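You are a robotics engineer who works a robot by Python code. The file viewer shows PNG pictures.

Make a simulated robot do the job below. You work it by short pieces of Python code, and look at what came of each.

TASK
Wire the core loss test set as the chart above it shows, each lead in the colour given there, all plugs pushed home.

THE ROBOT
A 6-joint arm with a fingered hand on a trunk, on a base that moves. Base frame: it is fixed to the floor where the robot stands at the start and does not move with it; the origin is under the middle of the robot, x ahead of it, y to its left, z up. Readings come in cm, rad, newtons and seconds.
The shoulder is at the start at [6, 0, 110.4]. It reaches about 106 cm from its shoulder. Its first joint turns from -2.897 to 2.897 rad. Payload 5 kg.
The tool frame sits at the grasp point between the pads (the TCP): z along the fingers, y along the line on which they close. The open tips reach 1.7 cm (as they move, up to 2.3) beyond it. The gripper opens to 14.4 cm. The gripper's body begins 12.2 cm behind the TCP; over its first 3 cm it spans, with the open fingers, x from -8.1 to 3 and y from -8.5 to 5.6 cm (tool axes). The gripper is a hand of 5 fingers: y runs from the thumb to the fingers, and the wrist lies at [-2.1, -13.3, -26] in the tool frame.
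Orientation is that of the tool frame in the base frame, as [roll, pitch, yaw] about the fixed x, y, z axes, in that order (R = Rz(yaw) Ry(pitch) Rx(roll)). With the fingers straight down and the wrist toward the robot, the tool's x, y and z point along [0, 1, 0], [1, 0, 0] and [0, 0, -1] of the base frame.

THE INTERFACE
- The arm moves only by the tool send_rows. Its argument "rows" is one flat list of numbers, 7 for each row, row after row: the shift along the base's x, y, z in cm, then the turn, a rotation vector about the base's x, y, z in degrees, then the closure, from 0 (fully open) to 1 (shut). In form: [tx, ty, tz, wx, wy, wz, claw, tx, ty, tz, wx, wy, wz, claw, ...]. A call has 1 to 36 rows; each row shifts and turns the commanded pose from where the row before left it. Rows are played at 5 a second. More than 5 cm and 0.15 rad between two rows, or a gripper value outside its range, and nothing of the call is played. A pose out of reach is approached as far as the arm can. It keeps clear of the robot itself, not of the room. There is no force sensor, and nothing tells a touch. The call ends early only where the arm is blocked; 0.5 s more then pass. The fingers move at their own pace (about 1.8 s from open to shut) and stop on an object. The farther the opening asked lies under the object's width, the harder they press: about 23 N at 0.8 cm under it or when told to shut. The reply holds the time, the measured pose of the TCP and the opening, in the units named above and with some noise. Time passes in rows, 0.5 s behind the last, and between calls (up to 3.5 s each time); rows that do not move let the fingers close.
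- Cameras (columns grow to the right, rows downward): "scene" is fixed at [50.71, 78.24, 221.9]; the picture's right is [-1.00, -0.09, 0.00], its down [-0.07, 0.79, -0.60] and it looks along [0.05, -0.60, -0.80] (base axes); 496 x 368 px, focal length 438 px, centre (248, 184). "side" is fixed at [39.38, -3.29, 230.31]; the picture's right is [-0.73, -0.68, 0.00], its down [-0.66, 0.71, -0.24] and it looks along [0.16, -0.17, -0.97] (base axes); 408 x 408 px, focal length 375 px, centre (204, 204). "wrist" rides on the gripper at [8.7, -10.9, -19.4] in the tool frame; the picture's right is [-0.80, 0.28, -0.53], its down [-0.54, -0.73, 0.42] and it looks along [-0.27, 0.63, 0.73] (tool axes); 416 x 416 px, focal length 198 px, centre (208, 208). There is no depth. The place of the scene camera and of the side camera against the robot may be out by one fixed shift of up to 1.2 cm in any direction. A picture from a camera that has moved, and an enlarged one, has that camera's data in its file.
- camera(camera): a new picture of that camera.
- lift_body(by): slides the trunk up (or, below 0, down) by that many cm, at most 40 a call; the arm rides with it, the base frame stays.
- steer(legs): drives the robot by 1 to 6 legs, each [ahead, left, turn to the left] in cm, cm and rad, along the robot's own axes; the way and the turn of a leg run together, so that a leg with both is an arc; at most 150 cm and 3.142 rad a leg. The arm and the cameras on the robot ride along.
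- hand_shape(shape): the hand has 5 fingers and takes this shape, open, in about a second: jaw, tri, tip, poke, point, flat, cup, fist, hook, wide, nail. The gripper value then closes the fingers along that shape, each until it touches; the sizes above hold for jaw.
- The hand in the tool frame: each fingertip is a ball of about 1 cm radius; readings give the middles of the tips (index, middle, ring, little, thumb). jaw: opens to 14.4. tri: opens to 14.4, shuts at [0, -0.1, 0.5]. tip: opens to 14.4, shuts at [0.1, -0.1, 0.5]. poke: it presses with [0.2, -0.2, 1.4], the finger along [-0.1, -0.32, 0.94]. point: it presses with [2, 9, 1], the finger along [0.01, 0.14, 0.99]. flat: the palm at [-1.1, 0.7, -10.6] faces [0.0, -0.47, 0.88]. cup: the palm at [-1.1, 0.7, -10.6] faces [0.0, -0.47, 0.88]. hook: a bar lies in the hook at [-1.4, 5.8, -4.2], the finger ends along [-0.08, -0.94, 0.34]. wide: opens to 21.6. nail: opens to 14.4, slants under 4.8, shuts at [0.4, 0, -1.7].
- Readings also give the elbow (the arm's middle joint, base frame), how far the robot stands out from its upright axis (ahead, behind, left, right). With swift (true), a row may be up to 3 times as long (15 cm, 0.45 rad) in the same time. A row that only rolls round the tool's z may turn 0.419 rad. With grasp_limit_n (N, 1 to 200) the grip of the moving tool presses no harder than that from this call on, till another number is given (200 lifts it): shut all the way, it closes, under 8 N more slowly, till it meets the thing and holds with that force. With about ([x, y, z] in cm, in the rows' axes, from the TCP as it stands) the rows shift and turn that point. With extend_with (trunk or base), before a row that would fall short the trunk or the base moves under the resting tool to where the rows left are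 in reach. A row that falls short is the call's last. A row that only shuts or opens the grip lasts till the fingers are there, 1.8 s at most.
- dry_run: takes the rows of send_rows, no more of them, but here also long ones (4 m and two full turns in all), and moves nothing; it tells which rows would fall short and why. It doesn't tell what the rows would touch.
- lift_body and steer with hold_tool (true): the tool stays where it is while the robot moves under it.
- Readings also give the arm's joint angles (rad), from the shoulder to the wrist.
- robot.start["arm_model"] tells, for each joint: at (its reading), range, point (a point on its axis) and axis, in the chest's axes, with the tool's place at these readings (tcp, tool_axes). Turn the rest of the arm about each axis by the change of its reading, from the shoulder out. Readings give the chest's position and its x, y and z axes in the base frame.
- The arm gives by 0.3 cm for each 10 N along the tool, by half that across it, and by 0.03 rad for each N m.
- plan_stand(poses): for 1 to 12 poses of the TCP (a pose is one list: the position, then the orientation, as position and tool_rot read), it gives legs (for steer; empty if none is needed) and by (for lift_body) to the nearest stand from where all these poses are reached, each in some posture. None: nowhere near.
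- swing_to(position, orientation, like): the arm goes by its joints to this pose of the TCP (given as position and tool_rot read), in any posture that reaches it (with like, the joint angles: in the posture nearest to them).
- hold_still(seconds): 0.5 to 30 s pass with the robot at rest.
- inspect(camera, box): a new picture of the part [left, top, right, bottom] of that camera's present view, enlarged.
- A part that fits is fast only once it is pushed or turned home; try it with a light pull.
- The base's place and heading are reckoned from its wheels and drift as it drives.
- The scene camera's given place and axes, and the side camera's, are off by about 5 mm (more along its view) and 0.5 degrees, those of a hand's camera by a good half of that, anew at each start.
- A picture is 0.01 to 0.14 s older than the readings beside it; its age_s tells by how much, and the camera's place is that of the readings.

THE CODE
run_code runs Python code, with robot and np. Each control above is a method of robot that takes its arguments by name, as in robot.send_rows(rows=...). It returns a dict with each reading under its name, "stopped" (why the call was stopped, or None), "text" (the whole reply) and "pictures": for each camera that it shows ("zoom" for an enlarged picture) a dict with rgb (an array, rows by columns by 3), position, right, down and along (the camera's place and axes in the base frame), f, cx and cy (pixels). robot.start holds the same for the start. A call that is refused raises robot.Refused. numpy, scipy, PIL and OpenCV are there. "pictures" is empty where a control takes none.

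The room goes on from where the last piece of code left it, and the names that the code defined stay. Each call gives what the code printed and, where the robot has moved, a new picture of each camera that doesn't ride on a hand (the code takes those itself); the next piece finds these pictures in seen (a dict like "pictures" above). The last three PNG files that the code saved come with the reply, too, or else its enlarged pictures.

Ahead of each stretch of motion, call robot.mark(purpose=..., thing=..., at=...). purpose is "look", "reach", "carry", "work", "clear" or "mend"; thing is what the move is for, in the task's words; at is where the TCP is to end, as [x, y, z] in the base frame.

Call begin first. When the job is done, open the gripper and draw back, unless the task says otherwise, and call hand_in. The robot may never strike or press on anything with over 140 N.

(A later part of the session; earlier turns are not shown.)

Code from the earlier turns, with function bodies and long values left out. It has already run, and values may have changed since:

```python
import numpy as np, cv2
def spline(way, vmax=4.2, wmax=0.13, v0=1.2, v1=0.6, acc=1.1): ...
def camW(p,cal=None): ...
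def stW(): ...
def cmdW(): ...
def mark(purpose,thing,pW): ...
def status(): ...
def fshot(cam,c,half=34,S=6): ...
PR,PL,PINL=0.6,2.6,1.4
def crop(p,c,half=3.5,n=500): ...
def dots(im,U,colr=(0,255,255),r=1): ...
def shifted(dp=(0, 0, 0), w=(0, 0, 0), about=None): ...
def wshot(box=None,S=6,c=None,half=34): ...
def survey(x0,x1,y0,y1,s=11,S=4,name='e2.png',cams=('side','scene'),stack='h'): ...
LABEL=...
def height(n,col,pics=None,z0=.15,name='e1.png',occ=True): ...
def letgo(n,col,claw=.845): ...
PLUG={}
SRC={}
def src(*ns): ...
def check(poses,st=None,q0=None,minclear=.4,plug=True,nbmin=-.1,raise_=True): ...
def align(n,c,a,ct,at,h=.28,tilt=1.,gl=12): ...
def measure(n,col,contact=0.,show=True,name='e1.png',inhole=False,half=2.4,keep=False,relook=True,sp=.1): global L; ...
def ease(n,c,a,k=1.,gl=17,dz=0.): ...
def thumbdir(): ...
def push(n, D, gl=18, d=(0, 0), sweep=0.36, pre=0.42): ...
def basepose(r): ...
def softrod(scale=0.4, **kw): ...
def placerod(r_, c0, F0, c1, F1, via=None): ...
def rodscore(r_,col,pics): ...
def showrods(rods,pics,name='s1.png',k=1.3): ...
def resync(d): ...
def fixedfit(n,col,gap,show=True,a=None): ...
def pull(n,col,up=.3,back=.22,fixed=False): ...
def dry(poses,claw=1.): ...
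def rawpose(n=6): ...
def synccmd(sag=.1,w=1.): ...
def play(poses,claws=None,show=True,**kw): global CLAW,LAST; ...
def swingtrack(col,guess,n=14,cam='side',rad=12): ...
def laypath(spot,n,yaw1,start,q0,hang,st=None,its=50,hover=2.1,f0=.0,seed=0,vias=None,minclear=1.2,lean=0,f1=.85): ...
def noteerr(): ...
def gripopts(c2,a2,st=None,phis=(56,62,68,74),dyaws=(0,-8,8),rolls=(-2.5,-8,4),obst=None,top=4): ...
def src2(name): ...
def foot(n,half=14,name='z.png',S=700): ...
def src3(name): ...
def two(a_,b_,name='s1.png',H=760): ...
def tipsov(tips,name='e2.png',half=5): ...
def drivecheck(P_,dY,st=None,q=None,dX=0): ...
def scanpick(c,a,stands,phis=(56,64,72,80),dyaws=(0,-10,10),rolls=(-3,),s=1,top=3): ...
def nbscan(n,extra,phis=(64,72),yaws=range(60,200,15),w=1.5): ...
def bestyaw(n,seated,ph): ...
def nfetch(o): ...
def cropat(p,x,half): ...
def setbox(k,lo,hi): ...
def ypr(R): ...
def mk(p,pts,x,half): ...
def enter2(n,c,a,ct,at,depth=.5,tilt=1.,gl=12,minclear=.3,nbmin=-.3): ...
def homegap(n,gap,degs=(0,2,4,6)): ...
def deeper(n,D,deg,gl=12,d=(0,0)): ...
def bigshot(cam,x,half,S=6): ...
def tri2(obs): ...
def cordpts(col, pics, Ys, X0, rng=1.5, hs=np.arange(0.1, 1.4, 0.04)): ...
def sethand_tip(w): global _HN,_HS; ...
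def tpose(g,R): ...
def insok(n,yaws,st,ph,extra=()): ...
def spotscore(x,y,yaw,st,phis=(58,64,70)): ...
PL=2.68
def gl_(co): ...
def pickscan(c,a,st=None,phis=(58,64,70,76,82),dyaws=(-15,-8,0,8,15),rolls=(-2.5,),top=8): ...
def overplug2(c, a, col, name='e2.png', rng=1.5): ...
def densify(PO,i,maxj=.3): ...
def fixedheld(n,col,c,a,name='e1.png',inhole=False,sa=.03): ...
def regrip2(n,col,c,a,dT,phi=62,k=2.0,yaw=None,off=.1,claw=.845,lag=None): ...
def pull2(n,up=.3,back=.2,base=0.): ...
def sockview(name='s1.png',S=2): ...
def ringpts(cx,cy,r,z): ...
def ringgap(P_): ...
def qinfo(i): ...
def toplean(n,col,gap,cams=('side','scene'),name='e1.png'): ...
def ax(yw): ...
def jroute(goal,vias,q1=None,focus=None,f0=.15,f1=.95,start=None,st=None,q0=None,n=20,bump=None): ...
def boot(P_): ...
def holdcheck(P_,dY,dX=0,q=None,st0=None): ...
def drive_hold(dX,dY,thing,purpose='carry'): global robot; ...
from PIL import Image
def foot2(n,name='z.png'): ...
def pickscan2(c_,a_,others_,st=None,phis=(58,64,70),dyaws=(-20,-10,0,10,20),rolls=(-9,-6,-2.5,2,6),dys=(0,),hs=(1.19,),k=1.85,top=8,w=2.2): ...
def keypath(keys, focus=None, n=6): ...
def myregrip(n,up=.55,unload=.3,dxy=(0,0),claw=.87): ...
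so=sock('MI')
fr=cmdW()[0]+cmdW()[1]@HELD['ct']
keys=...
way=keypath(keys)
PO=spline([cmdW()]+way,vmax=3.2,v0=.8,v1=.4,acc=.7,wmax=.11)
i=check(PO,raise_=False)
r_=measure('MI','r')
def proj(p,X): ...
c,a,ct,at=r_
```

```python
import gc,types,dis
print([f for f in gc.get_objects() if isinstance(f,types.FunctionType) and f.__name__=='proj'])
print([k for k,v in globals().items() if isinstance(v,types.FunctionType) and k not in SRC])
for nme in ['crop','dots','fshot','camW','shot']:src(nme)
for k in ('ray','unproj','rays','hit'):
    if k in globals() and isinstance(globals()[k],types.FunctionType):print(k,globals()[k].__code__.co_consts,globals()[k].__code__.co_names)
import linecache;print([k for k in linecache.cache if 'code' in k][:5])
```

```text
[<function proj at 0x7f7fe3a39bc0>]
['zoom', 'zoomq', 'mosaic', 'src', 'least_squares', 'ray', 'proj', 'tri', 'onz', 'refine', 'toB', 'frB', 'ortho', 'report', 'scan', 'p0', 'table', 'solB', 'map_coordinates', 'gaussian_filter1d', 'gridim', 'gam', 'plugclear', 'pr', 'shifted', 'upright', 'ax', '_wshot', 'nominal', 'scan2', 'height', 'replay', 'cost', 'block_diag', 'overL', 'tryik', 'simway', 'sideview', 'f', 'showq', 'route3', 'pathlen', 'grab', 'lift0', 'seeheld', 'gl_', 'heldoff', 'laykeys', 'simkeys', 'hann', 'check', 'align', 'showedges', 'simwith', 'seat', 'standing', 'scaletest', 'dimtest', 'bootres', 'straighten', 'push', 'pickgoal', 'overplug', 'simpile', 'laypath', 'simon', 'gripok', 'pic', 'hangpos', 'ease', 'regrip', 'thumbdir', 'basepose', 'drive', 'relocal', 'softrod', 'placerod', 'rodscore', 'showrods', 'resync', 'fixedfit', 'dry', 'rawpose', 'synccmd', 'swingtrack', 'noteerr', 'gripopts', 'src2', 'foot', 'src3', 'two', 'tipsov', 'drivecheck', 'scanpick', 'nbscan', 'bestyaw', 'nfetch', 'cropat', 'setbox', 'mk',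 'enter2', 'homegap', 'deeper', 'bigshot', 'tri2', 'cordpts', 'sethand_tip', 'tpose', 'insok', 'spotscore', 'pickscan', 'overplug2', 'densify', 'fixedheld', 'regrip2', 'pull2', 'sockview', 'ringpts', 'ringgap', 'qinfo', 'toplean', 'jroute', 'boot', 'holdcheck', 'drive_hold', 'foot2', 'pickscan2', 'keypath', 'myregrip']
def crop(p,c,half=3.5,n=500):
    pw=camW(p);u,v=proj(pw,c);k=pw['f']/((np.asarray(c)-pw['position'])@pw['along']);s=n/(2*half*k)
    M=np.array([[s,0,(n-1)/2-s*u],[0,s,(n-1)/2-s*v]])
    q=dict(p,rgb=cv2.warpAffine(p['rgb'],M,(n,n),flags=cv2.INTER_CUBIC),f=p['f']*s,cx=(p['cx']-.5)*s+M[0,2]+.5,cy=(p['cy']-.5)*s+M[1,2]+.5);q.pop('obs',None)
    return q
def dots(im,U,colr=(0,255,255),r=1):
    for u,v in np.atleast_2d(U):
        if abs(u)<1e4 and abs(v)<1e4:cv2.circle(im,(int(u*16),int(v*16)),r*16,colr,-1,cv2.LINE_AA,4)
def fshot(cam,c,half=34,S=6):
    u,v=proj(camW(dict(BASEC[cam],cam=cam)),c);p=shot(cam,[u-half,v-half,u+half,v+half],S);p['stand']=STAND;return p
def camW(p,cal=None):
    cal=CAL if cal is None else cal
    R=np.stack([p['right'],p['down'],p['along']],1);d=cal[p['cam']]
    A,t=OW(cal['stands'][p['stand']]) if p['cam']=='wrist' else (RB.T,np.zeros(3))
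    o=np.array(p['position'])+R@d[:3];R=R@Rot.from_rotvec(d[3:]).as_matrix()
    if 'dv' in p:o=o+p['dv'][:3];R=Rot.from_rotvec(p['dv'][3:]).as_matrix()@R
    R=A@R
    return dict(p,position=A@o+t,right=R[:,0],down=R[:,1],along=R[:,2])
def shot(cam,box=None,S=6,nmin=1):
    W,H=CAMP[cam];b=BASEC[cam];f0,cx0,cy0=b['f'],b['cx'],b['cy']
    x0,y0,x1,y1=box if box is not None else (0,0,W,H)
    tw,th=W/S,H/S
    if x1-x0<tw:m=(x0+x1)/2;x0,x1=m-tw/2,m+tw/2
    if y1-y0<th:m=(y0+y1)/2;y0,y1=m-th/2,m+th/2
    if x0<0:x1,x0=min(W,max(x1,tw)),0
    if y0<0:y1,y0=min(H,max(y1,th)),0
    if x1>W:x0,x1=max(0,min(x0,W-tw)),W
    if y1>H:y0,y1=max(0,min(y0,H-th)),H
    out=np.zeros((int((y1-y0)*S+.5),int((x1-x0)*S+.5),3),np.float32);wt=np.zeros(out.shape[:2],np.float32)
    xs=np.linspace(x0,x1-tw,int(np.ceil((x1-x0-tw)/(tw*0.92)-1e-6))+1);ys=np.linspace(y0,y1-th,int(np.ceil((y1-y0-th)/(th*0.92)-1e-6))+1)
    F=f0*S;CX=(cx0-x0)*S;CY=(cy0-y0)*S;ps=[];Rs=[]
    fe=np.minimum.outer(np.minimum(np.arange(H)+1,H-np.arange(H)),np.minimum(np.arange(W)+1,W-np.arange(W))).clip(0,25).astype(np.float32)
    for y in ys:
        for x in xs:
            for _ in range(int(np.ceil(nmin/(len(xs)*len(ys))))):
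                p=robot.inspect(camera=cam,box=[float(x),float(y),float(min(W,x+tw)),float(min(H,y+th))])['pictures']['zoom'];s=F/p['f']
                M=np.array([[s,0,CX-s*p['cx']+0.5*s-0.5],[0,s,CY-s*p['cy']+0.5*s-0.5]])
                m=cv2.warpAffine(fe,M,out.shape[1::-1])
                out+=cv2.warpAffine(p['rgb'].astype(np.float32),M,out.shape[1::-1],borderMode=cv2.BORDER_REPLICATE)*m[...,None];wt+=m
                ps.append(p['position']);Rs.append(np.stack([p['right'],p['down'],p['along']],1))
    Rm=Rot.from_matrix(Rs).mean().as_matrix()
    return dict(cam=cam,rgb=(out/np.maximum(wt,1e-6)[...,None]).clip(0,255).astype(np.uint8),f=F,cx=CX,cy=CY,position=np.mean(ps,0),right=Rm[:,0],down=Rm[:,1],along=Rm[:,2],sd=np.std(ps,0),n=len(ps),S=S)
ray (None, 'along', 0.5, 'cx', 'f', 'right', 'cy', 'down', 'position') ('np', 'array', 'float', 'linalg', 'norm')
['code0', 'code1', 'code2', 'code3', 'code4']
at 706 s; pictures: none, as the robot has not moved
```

```python
import ast
def finddefs(name):
    out=[]
    for k in sorted([k for k in linecache.cache if k.startswith('code')],key=lambda s:int(s[4:])):
        try:
            txt=''.join(linecache.cache[k][2]);tr=ast.parse(txt)
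        except Exception:continue
        for nd in tr.body:
            if isinstance(nd,ast.FunctionDef) and nd.name==name:out.append((k,ast.get_source_segment(txt,nd)))
    return out
for k,s_ in finddefs('proj'):print(k);print(s_)
for nme in ['push','ease','pull2','enter2','align','regrip2','deeper','measure','toplean','fixedheld','drive']:
    d_=finddefs(nme);print(d_[-1][0] if d_ else nme+' none');print(d_[-1][1] if d_ else '')
```

```text
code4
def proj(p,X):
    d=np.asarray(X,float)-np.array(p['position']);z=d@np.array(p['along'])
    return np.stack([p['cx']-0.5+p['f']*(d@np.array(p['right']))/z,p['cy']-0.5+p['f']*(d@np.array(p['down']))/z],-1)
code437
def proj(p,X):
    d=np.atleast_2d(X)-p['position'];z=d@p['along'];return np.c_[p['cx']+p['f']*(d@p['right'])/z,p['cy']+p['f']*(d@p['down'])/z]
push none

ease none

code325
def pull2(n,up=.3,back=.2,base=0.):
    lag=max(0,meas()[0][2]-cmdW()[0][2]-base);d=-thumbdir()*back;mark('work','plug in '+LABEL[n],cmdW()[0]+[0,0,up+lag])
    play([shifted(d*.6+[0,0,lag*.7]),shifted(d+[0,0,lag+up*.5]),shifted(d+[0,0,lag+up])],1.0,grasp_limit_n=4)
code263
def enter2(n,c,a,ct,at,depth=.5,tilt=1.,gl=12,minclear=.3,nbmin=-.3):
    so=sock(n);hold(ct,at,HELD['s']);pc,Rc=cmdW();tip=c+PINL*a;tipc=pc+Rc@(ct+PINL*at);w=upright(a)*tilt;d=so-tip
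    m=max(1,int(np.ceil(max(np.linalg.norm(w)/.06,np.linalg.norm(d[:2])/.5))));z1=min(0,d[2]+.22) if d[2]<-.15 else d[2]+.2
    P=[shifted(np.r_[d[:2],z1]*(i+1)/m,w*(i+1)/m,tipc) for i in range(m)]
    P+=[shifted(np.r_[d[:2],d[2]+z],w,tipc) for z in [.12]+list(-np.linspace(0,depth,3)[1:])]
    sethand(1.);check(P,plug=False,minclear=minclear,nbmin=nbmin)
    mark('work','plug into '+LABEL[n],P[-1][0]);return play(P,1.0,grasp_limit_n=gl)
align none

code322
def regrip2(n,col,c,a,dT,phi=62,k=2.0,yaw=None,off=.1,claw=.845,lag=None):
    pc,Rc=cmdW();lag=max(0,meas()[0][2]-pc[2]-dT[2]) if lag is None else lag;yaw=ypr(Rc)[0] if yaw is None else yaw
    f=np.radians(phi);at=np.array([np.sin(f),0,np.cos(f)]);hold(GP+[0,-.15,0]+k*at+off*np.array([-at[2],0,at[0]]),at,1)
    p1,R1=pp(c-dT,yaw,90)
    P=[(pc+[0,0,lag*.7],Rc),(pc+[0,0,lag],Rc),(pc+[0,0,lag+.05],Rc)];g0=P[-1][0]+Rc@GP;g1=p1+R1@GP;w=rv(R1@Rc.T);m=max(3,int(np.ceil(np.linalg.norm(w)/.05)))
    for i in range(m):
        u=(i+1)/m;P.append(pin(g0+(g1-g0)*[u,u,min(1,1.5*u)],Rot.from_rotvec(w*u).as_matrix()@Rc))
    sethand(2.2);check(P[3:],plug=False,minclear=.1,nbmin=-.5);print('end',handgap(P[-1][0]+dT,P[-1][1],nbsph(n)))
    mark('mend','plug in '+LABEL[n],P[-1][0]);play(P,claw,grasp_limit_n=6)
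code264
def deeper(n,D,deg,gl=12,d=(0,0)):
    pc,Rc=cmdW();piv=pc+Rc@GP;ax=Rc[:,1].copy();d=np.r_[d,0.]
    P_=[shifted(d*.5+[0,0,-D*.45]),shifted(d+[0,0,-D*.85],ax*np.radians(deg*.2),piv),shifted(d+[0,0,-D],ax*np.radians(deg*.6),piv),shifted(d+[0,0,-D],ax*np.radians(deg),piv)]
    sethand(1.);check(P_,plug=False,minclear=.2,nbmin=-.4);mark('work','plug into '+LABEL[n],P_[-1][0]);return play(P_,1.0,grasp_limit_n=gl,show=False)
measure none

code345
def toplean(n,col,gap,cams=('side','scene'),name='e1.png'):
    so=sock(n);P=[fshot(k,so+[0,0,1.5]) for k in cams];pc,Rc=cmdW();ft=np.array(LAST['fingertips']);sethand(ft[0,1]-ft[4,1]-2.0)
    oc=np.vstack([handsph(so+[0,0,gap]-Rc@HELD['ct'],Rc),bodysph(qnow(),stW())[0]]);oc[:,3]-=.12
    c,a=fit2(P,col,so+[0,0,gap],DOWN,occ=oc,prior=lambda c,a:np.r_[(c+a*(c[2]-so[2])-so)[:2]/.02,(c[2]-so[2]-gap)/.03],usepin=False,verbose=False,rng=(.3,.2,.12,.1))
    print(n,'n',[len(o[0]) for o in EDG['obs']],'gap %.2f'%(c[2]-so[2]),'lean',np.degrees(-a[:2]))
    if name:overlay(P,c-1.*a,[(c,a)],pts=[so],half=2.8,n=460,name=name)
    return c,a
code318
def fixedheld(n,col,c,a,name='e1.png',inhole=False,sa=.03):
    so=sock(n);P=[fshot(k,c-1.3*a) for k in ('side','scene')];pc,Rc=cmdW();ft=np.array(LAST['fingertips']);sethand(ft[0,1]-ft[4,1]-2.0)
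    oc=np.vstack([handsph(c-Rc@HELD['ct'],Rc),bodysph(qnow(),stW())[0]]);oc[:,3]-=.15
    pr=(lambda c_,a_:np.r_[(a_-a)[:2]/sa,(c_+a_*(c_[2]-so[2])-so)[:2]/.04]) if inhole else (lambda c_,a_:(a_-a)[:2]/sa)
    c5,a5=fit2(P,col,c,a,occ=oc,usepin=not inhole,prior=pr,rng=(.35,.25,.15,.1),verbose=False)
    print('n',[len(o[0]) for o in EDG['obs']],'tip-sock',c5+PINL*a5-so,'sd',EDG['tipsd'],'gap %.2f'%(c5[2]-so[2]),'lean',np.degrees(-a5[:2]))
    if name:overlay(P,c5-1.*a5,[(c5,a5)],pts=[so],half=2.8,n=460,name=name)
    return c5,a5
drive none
at 706 s; pictures: none, as the robot has not moved
```

```python
exec(finddefs('proj')[0][1],globals())
def allnames(co):
    s=set(i.argval for i in dis.get_instructions(co) if i.opname=='LOAD_GLOBAL')
    for k in co.co_consts:
        if isinstance(k,types.CodeType):s|=allnames(k)
    return s
used={}
for k,v in list(globals().items()):
    if isinstance(v,types.FunctionType) and v.__globals__ is globals():
        for nme in allnames(v.__code__):used.setdefault(nme,[]).append(k)
mine=set()
for k in linecache.cache:
    if k.startswith('code') and int(k[4:])>=346:
        try:tr=ast.parse(''.join(linecache.cache[k][2]))
        except Exception:continue
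        def walk(nd):
            for ch in ast.iter_child_nodes(nd):
                if isinstance(ch,(ast.FunctionDef,ast.ClassDef)):mine.add(ch.name);continue
                if isinstance(ch,(ast.ListComp,ast.GeneratorExp,ast.DictComp,ast.SetComp,ast.Lambda)):continue
                if isinstance(ch,ast.Name) and isinstance(ch.ctx,ast.Store):mine.add(ch.id)
                walk(ch)
        walk(tr)
print({m:used[m][:6] for m in mine if m in used})
def topview(c_,a_,name='z.png',cam='side',half=1.6,n=800,g=.5):
    p=crop(fshot(cam,c_-2.7*a_),c_-2.7*a_,half,n);pw=camW(p);im=(255*(p['rgb']/255.)**g).astype(np.uint8).copy()
    u=np.cross(a_,[1,0,0]);u/=np.linalg.norm(u);v=np.cross(a_,u);th=np.linspace(0,2*np.pi,48)[:,None]
    for t,r in ((PL,PR),(PL+.95,.29)):dots(im,proj(pw,c_-t*a_+r*(np.cos(th)*u+np.sin(th)*v)))
    m=c_-2.7*a_;U=proj(pw,np.array([m,m+[.1,0,0],m+[0,.1,0]]));print('px per mm X',U[1]-U[0],'Y',U[2]-U[0])
    Image.fromarray(im).save(name)
topview(c,a)
_=height('AO+','r',name='e3.png')
```

```text
{'CLAW': ['play'], 'LAST': ['meas', 'stW', 'qnow', 'status', 'wshot', 'tipsW'], 'proj': ['ortho', 'plane', 'find_sock', 'bundle', 'wshot', 'fshot'], 'allnames': ['allnames']}
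px per mm X [-11.49 -20.91] Y [-22.22  12.24]
AO+ gap 0.01 sd 0.05 lean [ 0.35 -0.47] n [7, 15]
at 706 s; pictures: z.png, e3.png
```

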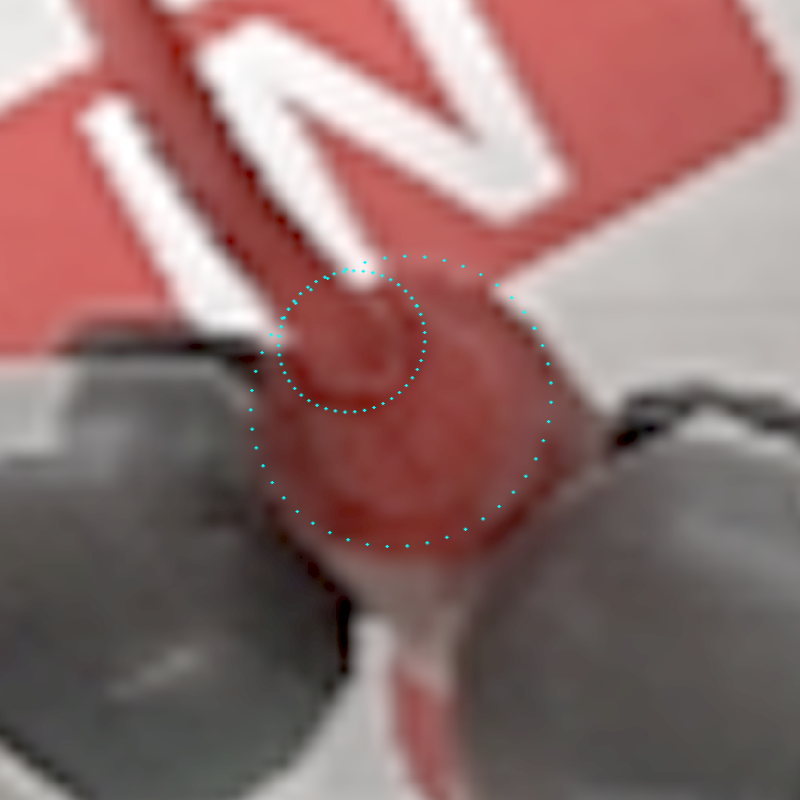

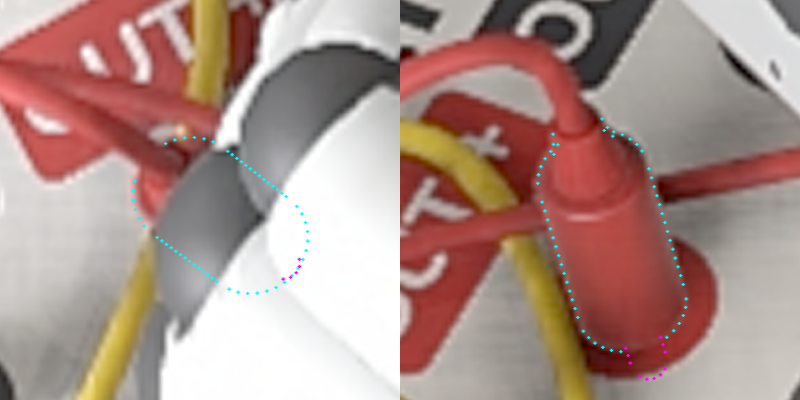

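```python
c=c+[-.05,0,0]
enter2('MI',c,a,ct,at)
r_=measure('MI','r',inhole=True)
homegap('MI',r_[0][2]-so[2])
foot2('MI')
```

```text
n 4 lim 0.45 man 11.0 jump 0.01 clear 2.7 cam-bl@3 seated 1.4 plug 9.0
t 706.9 pinch [82.88 17.1  94.94] err [-0.25 -0.16  0.18] [ 0.16 -0.21 -0.49] w 0.32 tips [0.52, 1.0, -1.55] [0.36, -1.65, -1.76] q [-0.1   0.66  2.12  0.73 -1.14 -1.19] z 116.82
no sockets seen
n [43, 20, 0] inl 55 dw [-0.15  0.46  0.05] | in hand [ 1.82 -0.32 -0.38] phi 70.2 side -3.6 moved tip [-0.08 -0.12  0.08] | tip-sock [-0.01 -0.03 -0.52] sd [0.03 0.02] gap 0.87 lean [1.84 2.29]
0 phi 70 nb 1.1 index env 1.8 cam-bl lim 0.46
2 phi 68 nb 1.2 index env 2.5 cam-bl lim 0.46
4 phi 66 nb 1.2 index env 3.2 palm-inst lim 0.46
6 phi 64 nb 1.3 index env 3.3 index-fins lim 0.46
at 707 s; pictures: scene, side, e1.png, z.png
```

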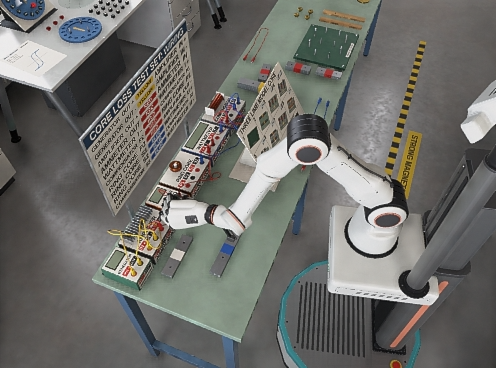

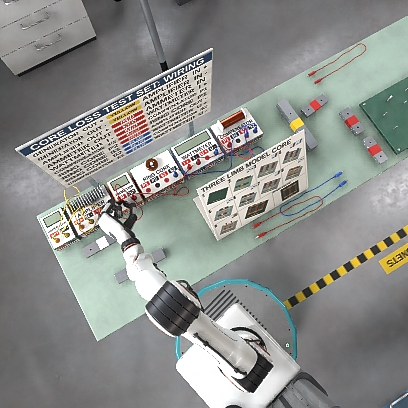

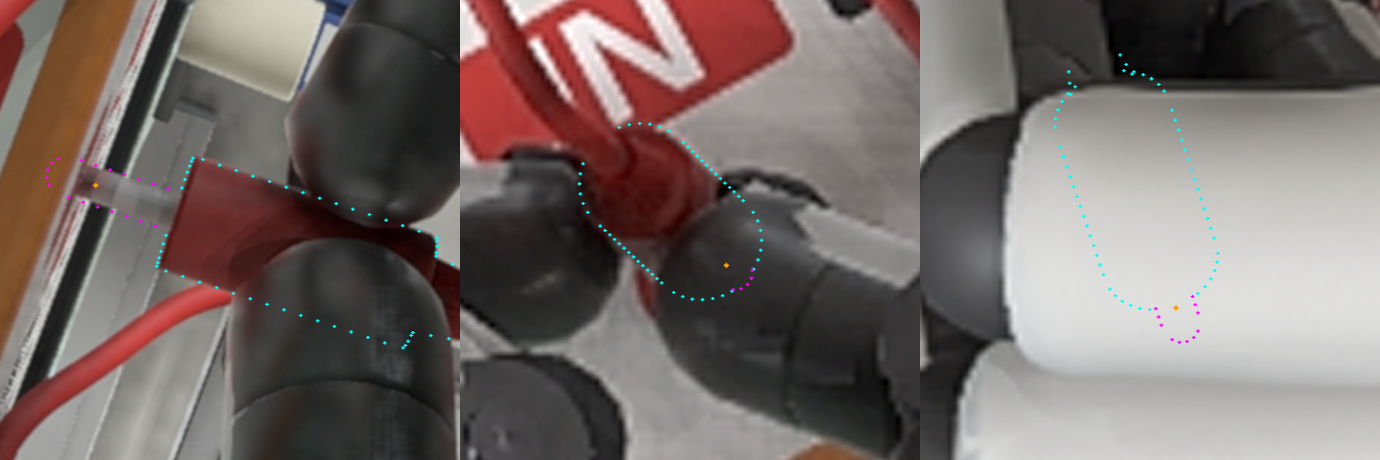

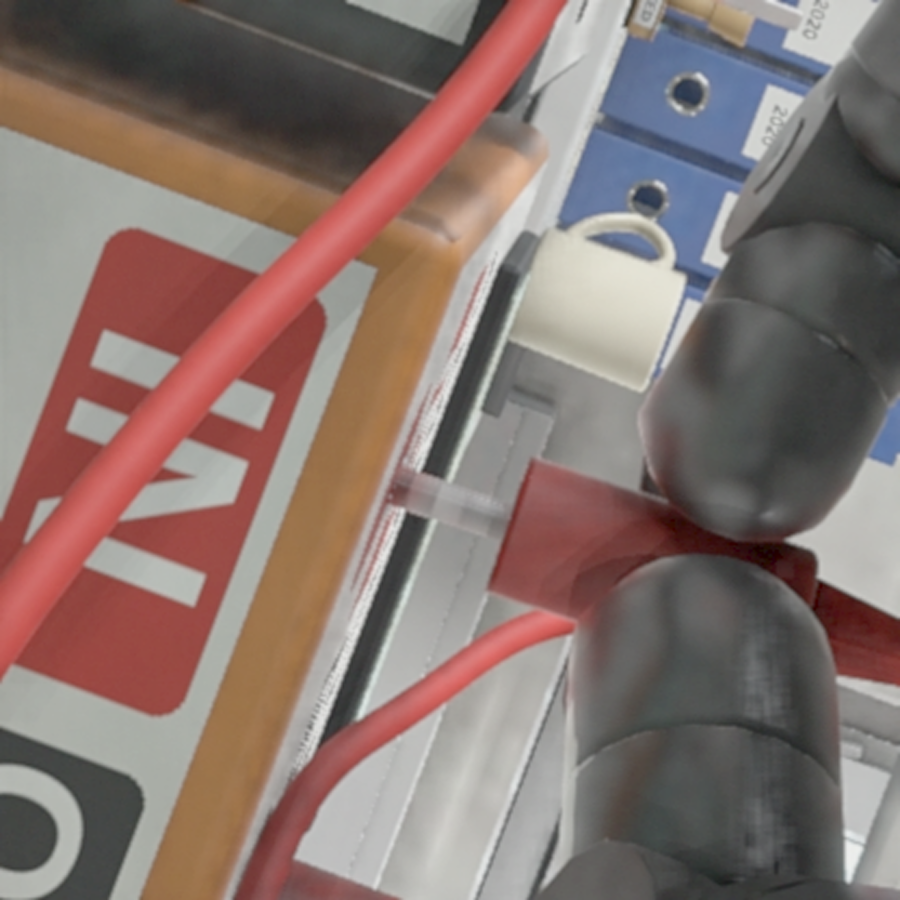

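```python
push('MI',1.1,gl=18,sweep=.25)
foot2('MI')
c,a=toplean('MI','r',0.08)
```

```text
t 708.6 pinch [82.86 17.   93.86] err [-0.1  -0.06  0.62] [ 0.46 -0.17 -0.29] w 0.21 tips [0.52, 1.0, -1.55] [0.07, -1.51, -1.78] q [-0.09  0.69  2.11  0.72 -1.16 -1.16] z 116.92
MI n [24, 0] gap 0.08 lean [ 0.22 -0.55]
at 709 s; pictures: scene, side, z.png, e1.png
```

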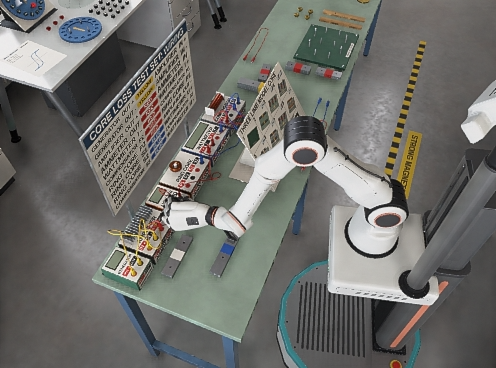

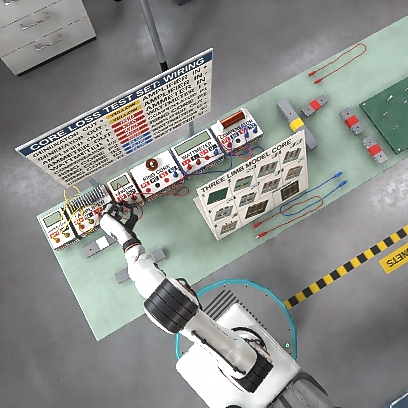

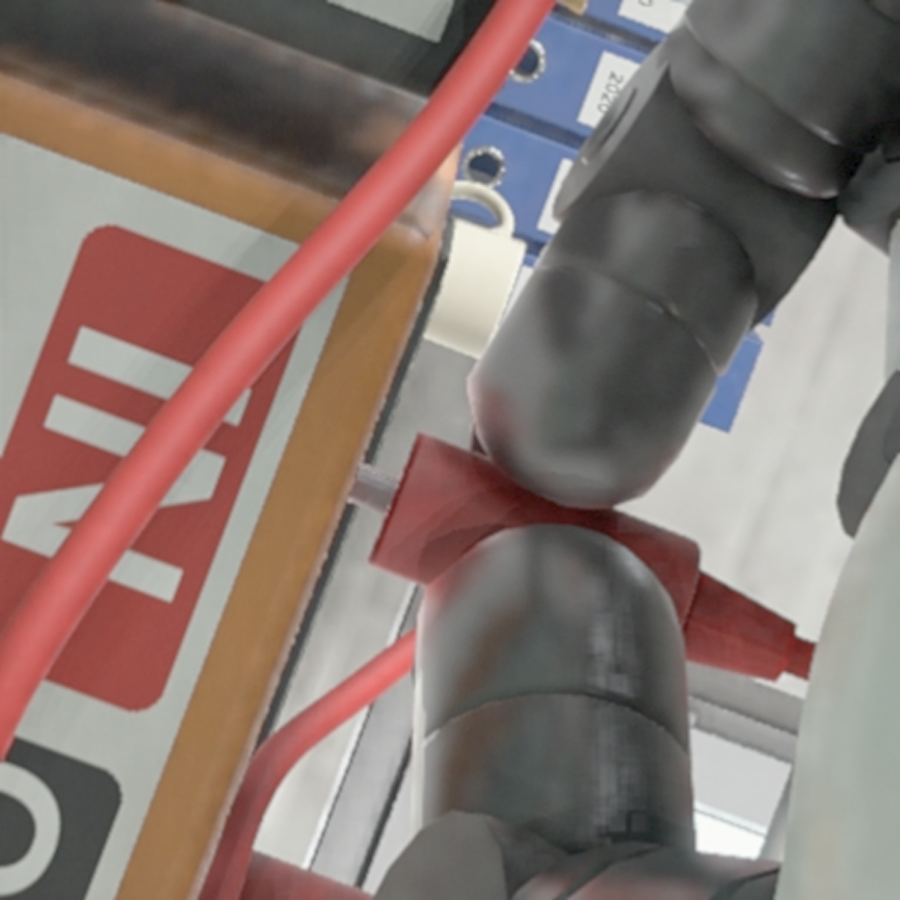

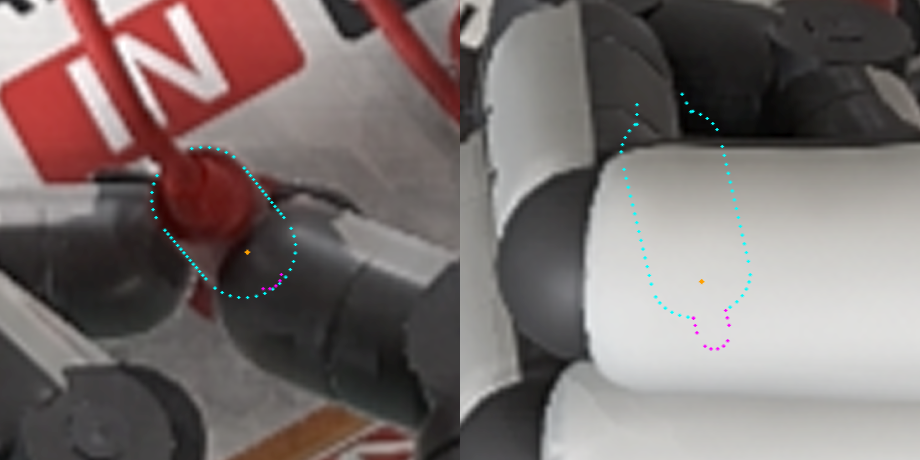

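```python
c,a=toplean('MI','r',0.36)
ease('MI',c,a,k=1.0,gl=20,dz=-.25)
foot2('MI')
```

```text
MI n [24, 0] gap 0.36 lean [-1.55 -0.88]
ease [0.1  0.05]
t 709.9 pinch [82.86 17.03 93.52] err [-0.2  -0.09  0.53] [ 0.38 -0.26 -0.47] w 0.19 tips [0.52, 1.0, -1.55] [0.18, -1.57, -1.84] q [-0.09  0.7   2.11  0.72 -1.17 -1.16] z 116.92
at 710 s; pictures: scene, side, e1.png, z.png
```

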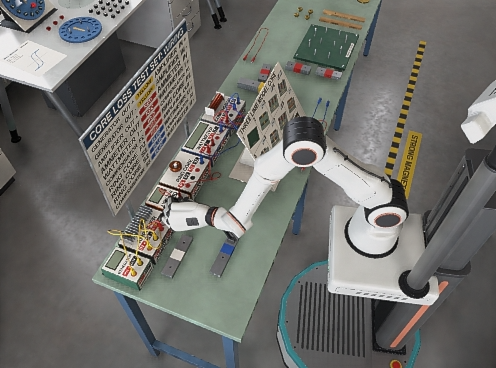

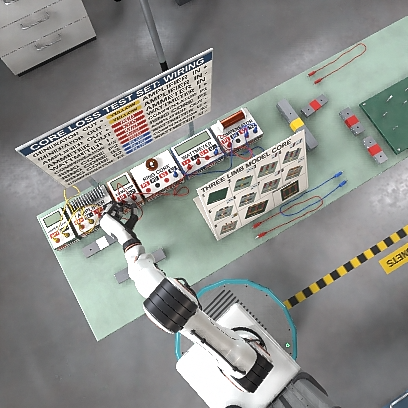

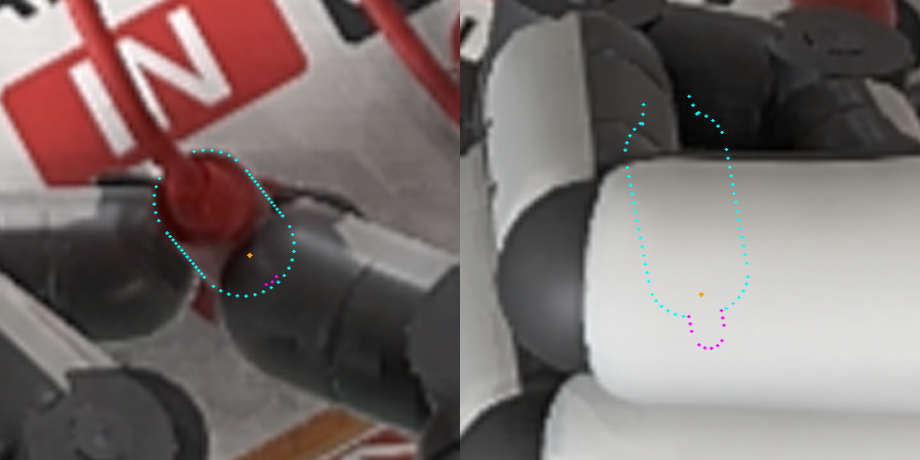

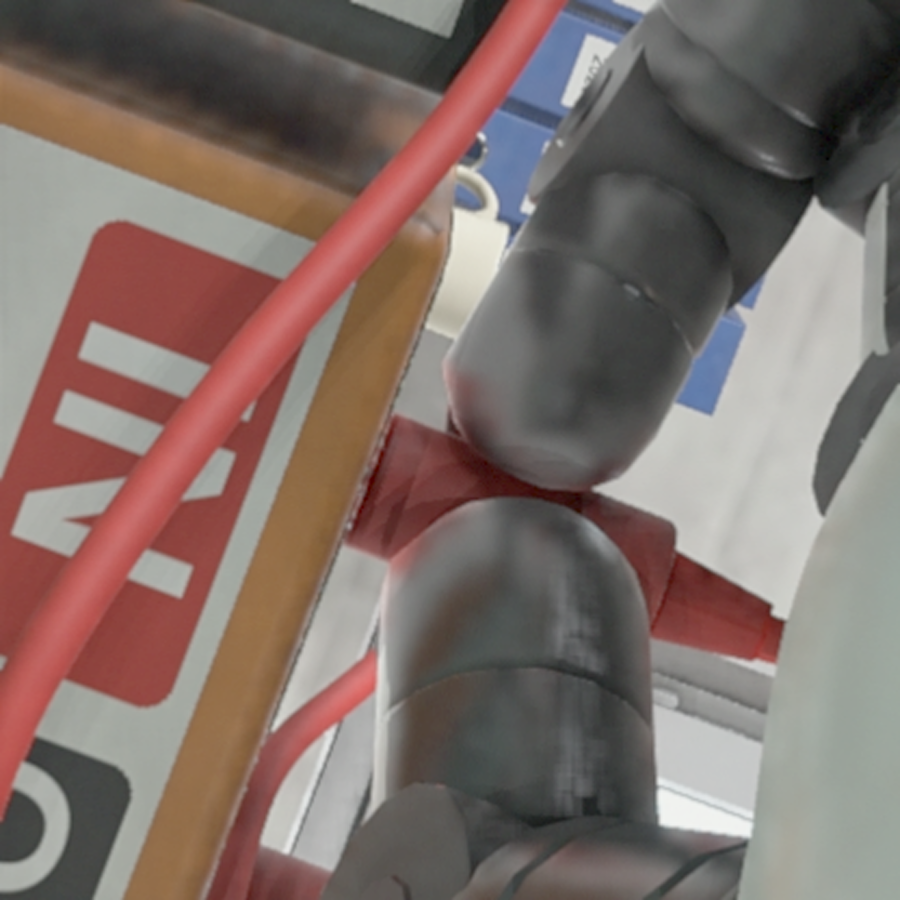

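```python
c,a=toplean('MI','r',0.06,name=None)
ease('MI',c,a,k=1.0,gl=20,dz=-.13)
foot2('MI');print(camW(wshot(c=so))['position'])
```

```text
MI n [24, 0] gap 0.06 lean [-1.27 -0.36]
ease [0.07 0.02]
t 710.9 pinch [83.02 17.18 93.39] err [-0.11  0.04  0.53] [ 0.38 -0.26 -0.47] w 0.21 tips [0.52, 1.0, -1.55] [0.18, -1.57, -1.84] q [-0.09  0.7   2.1   0.72 -1.17 -1.16] z 116.93
[61.08 21.52 90.89]
at 711 s; pictures: scene, side, z.png
```

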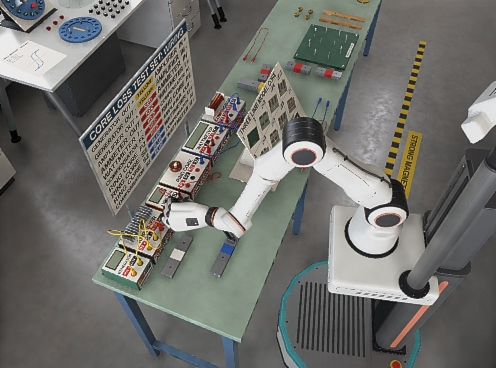

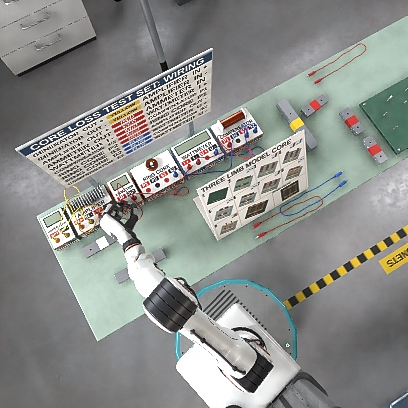

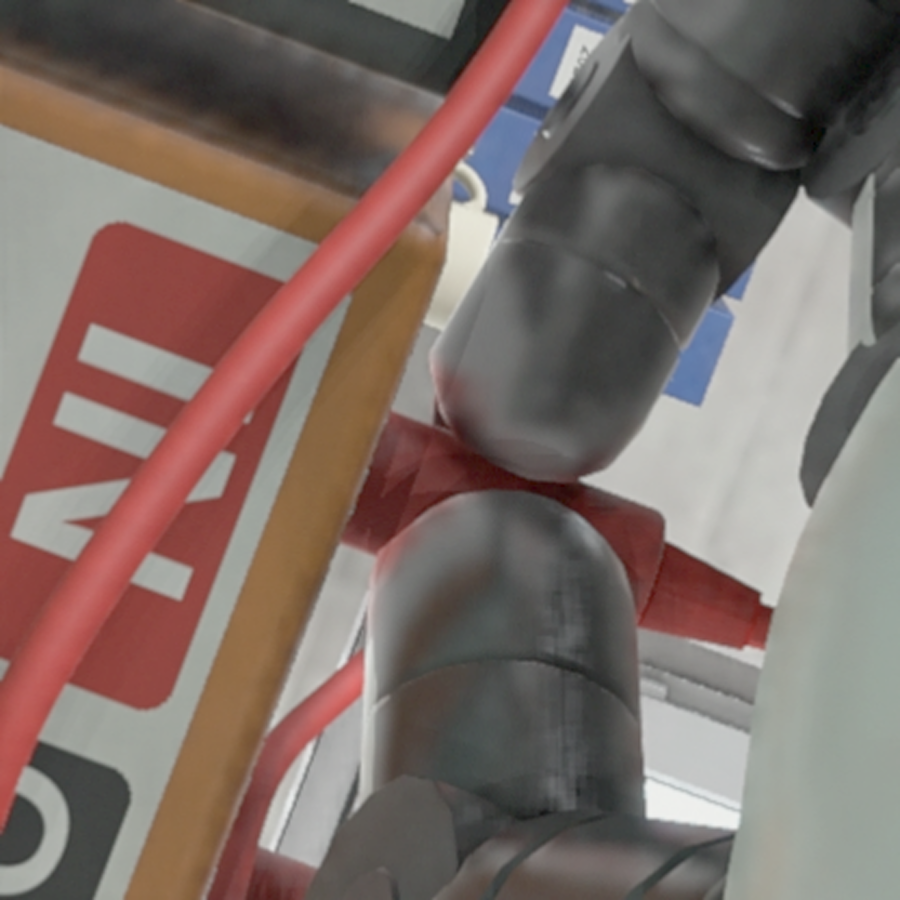

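```python
mark('work','plug in '+LABEL['MI'],cmdW()[0])
play([shifted([0,0,-.1])]*2,1.0,grasp_limit_n=20)
foot2('MI','e3.png')
pull2('MI',base=.2)
foot2('MI')
```

```text
t 711.4 pinch [83.02 17.18 93.39] err [-0.11  0.04  0.63] [ 0.38 -0.26 -0.47] w 0.21 tips [0.52, 1.0, -1.55] [0.18, -1.57, -1.84] q [-0.09  0.7   2.1   0.72 -1.17 -1.16] z 116.93
t 712.5 pinch [82.9  17.05 93.58] err [-0.36 -0.24  0.09] [ 0.29  0.05 -0.42] w 0.23 tips [0.54, 0.85, -1.63] [0.43, -1.66, -1.67] q [-0.09  0.7   2.1   0.73 -1.16 -1.17] z 116.91
at 712 s; pictures: scene, side, e3.png, z.png
```

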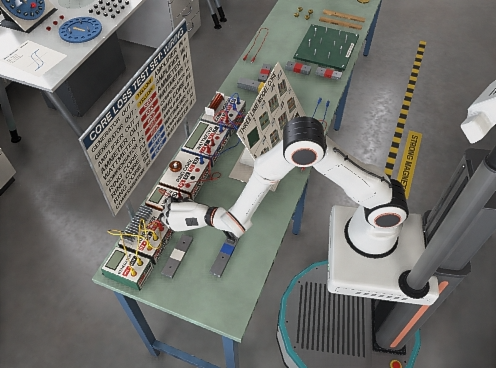

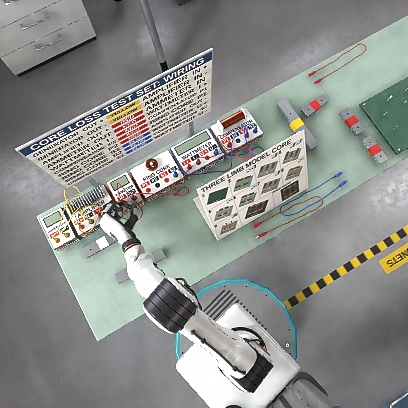

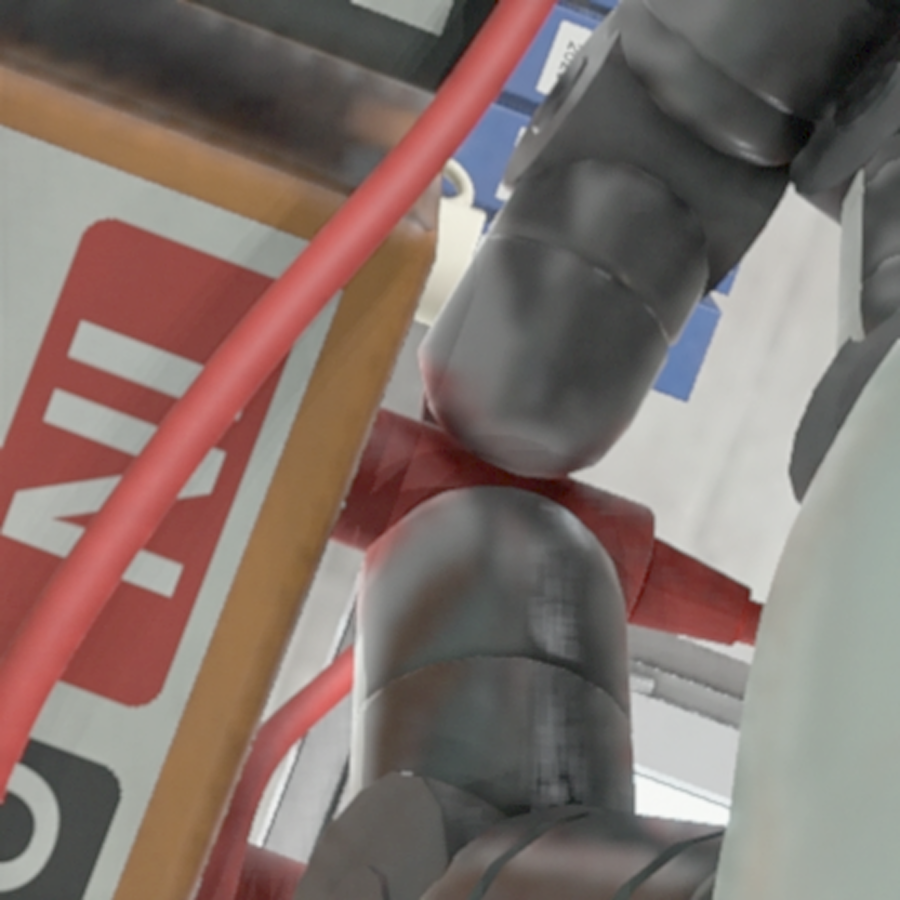

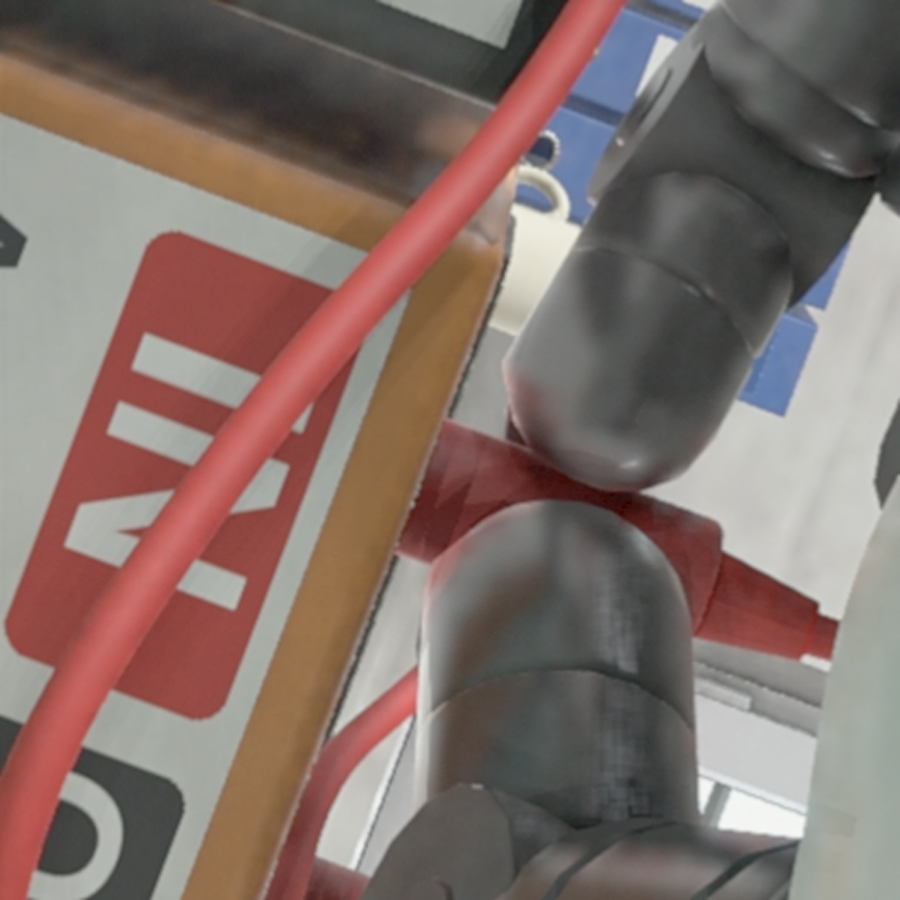

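```python
letgo('MI','r');status()
survey(42,60,-70,-14,s=24,S=6,stack='v')
st=stW();print(st)
for k_ in ('B2a','B2b'):
    print(k_);_=pickscan2(*PLUG[k_][:2],[PLUG[o][:2] for o in ('B2a','B2b') if o!=k_],phis=(56,62,68),dyaws=(-10,0,6,12,18),rolls=(-6,-2.5,0,3),top=6)
```

```text
t 714.4 pinch [83.21 17.13 93.58] err [-0.06 -0.16  0.17] [ 0.37 -0.1  -0.5 ] w 2.36 tips [0.35, 2.13, -1.7] [0.41, -2.19, -1.68] q [-0.09  0.7   2.1   0.72 -1.16 -1.16] z 116.92
(np.float64(10.893274643728947), np.float64(6.057948647810161), np.float64(0.2294758768097324), np.float64(116.91999999999999))
B2a
(-0.82, 68, 18, 0, 0, 1.19, '-0.3 fore-card', 'nb -0.68 index', 'lim 0.21 man 8', array([ 1.11,  1.13,  1.02,  2.65, -1.29, -0.25]))
(-0.83, 62, 18, 0, 0, 1.19, '-0.3 fore-card', 'nb -0.70 index', 'lim 0.36 man 8', array([ 1.1 ,  1.09,  1.14,  2.51, -1.2 , -0.1 ]))
(-0.89, 56, 18, 0, 0, 1.19, '-0.5 fore-card', 'nb -0.73 index', 'lim 0.51 man 9', array([ 1.08,  1.07,  1.23,  2.36, -1.13,  0.07]))
(-1.02, 62, 12, 3, 0, 1.19, '-0.6 fore-card', 'nb -0.91 index', 'lim 0.24 man 8', array([ 1.1 ,  1.12,  1.06,  2.62, -1.27, -0.06]))
(-1.03, 68, 12, 3, 0, 1.19, '-0.3 fore-card', 'nb -0.91 index', 'lim 0.10 man 7', array([ 1.12,  1.17,  0.94,  2.76, -1.37, -0.2 ]))
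(-1.08, 68, 18, 3, 0, 1.19, '1.0 fore-card', 'nb -0.88 index', 'lim 0.19 man 8', array([ 1.12,  1.11,  1.05,  2.67, -1.24, -0.28]))
B2b
(0.14, 62, 18, 3, 0, 1.19, '4.9 palm-table', 'nb 0.33 thumb', 'lim 0.54 man 9', array([ 1.17,  0.95,  1.4 ,  2.32, -0.94, -0.15]))
(0.12, 68, 18, 3, 0, 1.19, '5.9 palm-table', 'nb 0.32 thumb', 'lim 0.37 man 9', array([ 1.18,  0.97,  1.31,  2.49, -1.02, -0.33]))
(0.11, 56, 18, 3, 0, 1.19, '3.8 palm-table', 'nb 0.33 thumb', 'lim 0.73 man 8', array([ 1.16,  0.93,  1.48,  2.14, -0.88,  0.06]))
(0.04, 62, 18, 0, 0, 1.19, '4.9 palm-table', 'nb 0.17 thumb', 'lim 0.56 man 9', array([ 1.15,  0.97,  1.39,  2.3 , -0.99, -0.11]))
(0.02, 56, 18, 0, 0, 1.19, '3.8 palm-table', 'nb 0.18 thumb', 'lim 0.74 man 9', array([ 1.15,  0.95,  1.47,  2.12, -0.94,  0.09]))
(0.02, 68, 18, 0, 0, 1.19, '4.7 fore-card', 'nb 0.16 thumb', 'lim 0.40 man 9', array([ 1.16,  0.99,  1.29,  2.46, -1.07, -0.29]))
at 714 s; pictures: scene, side, e2.png
```

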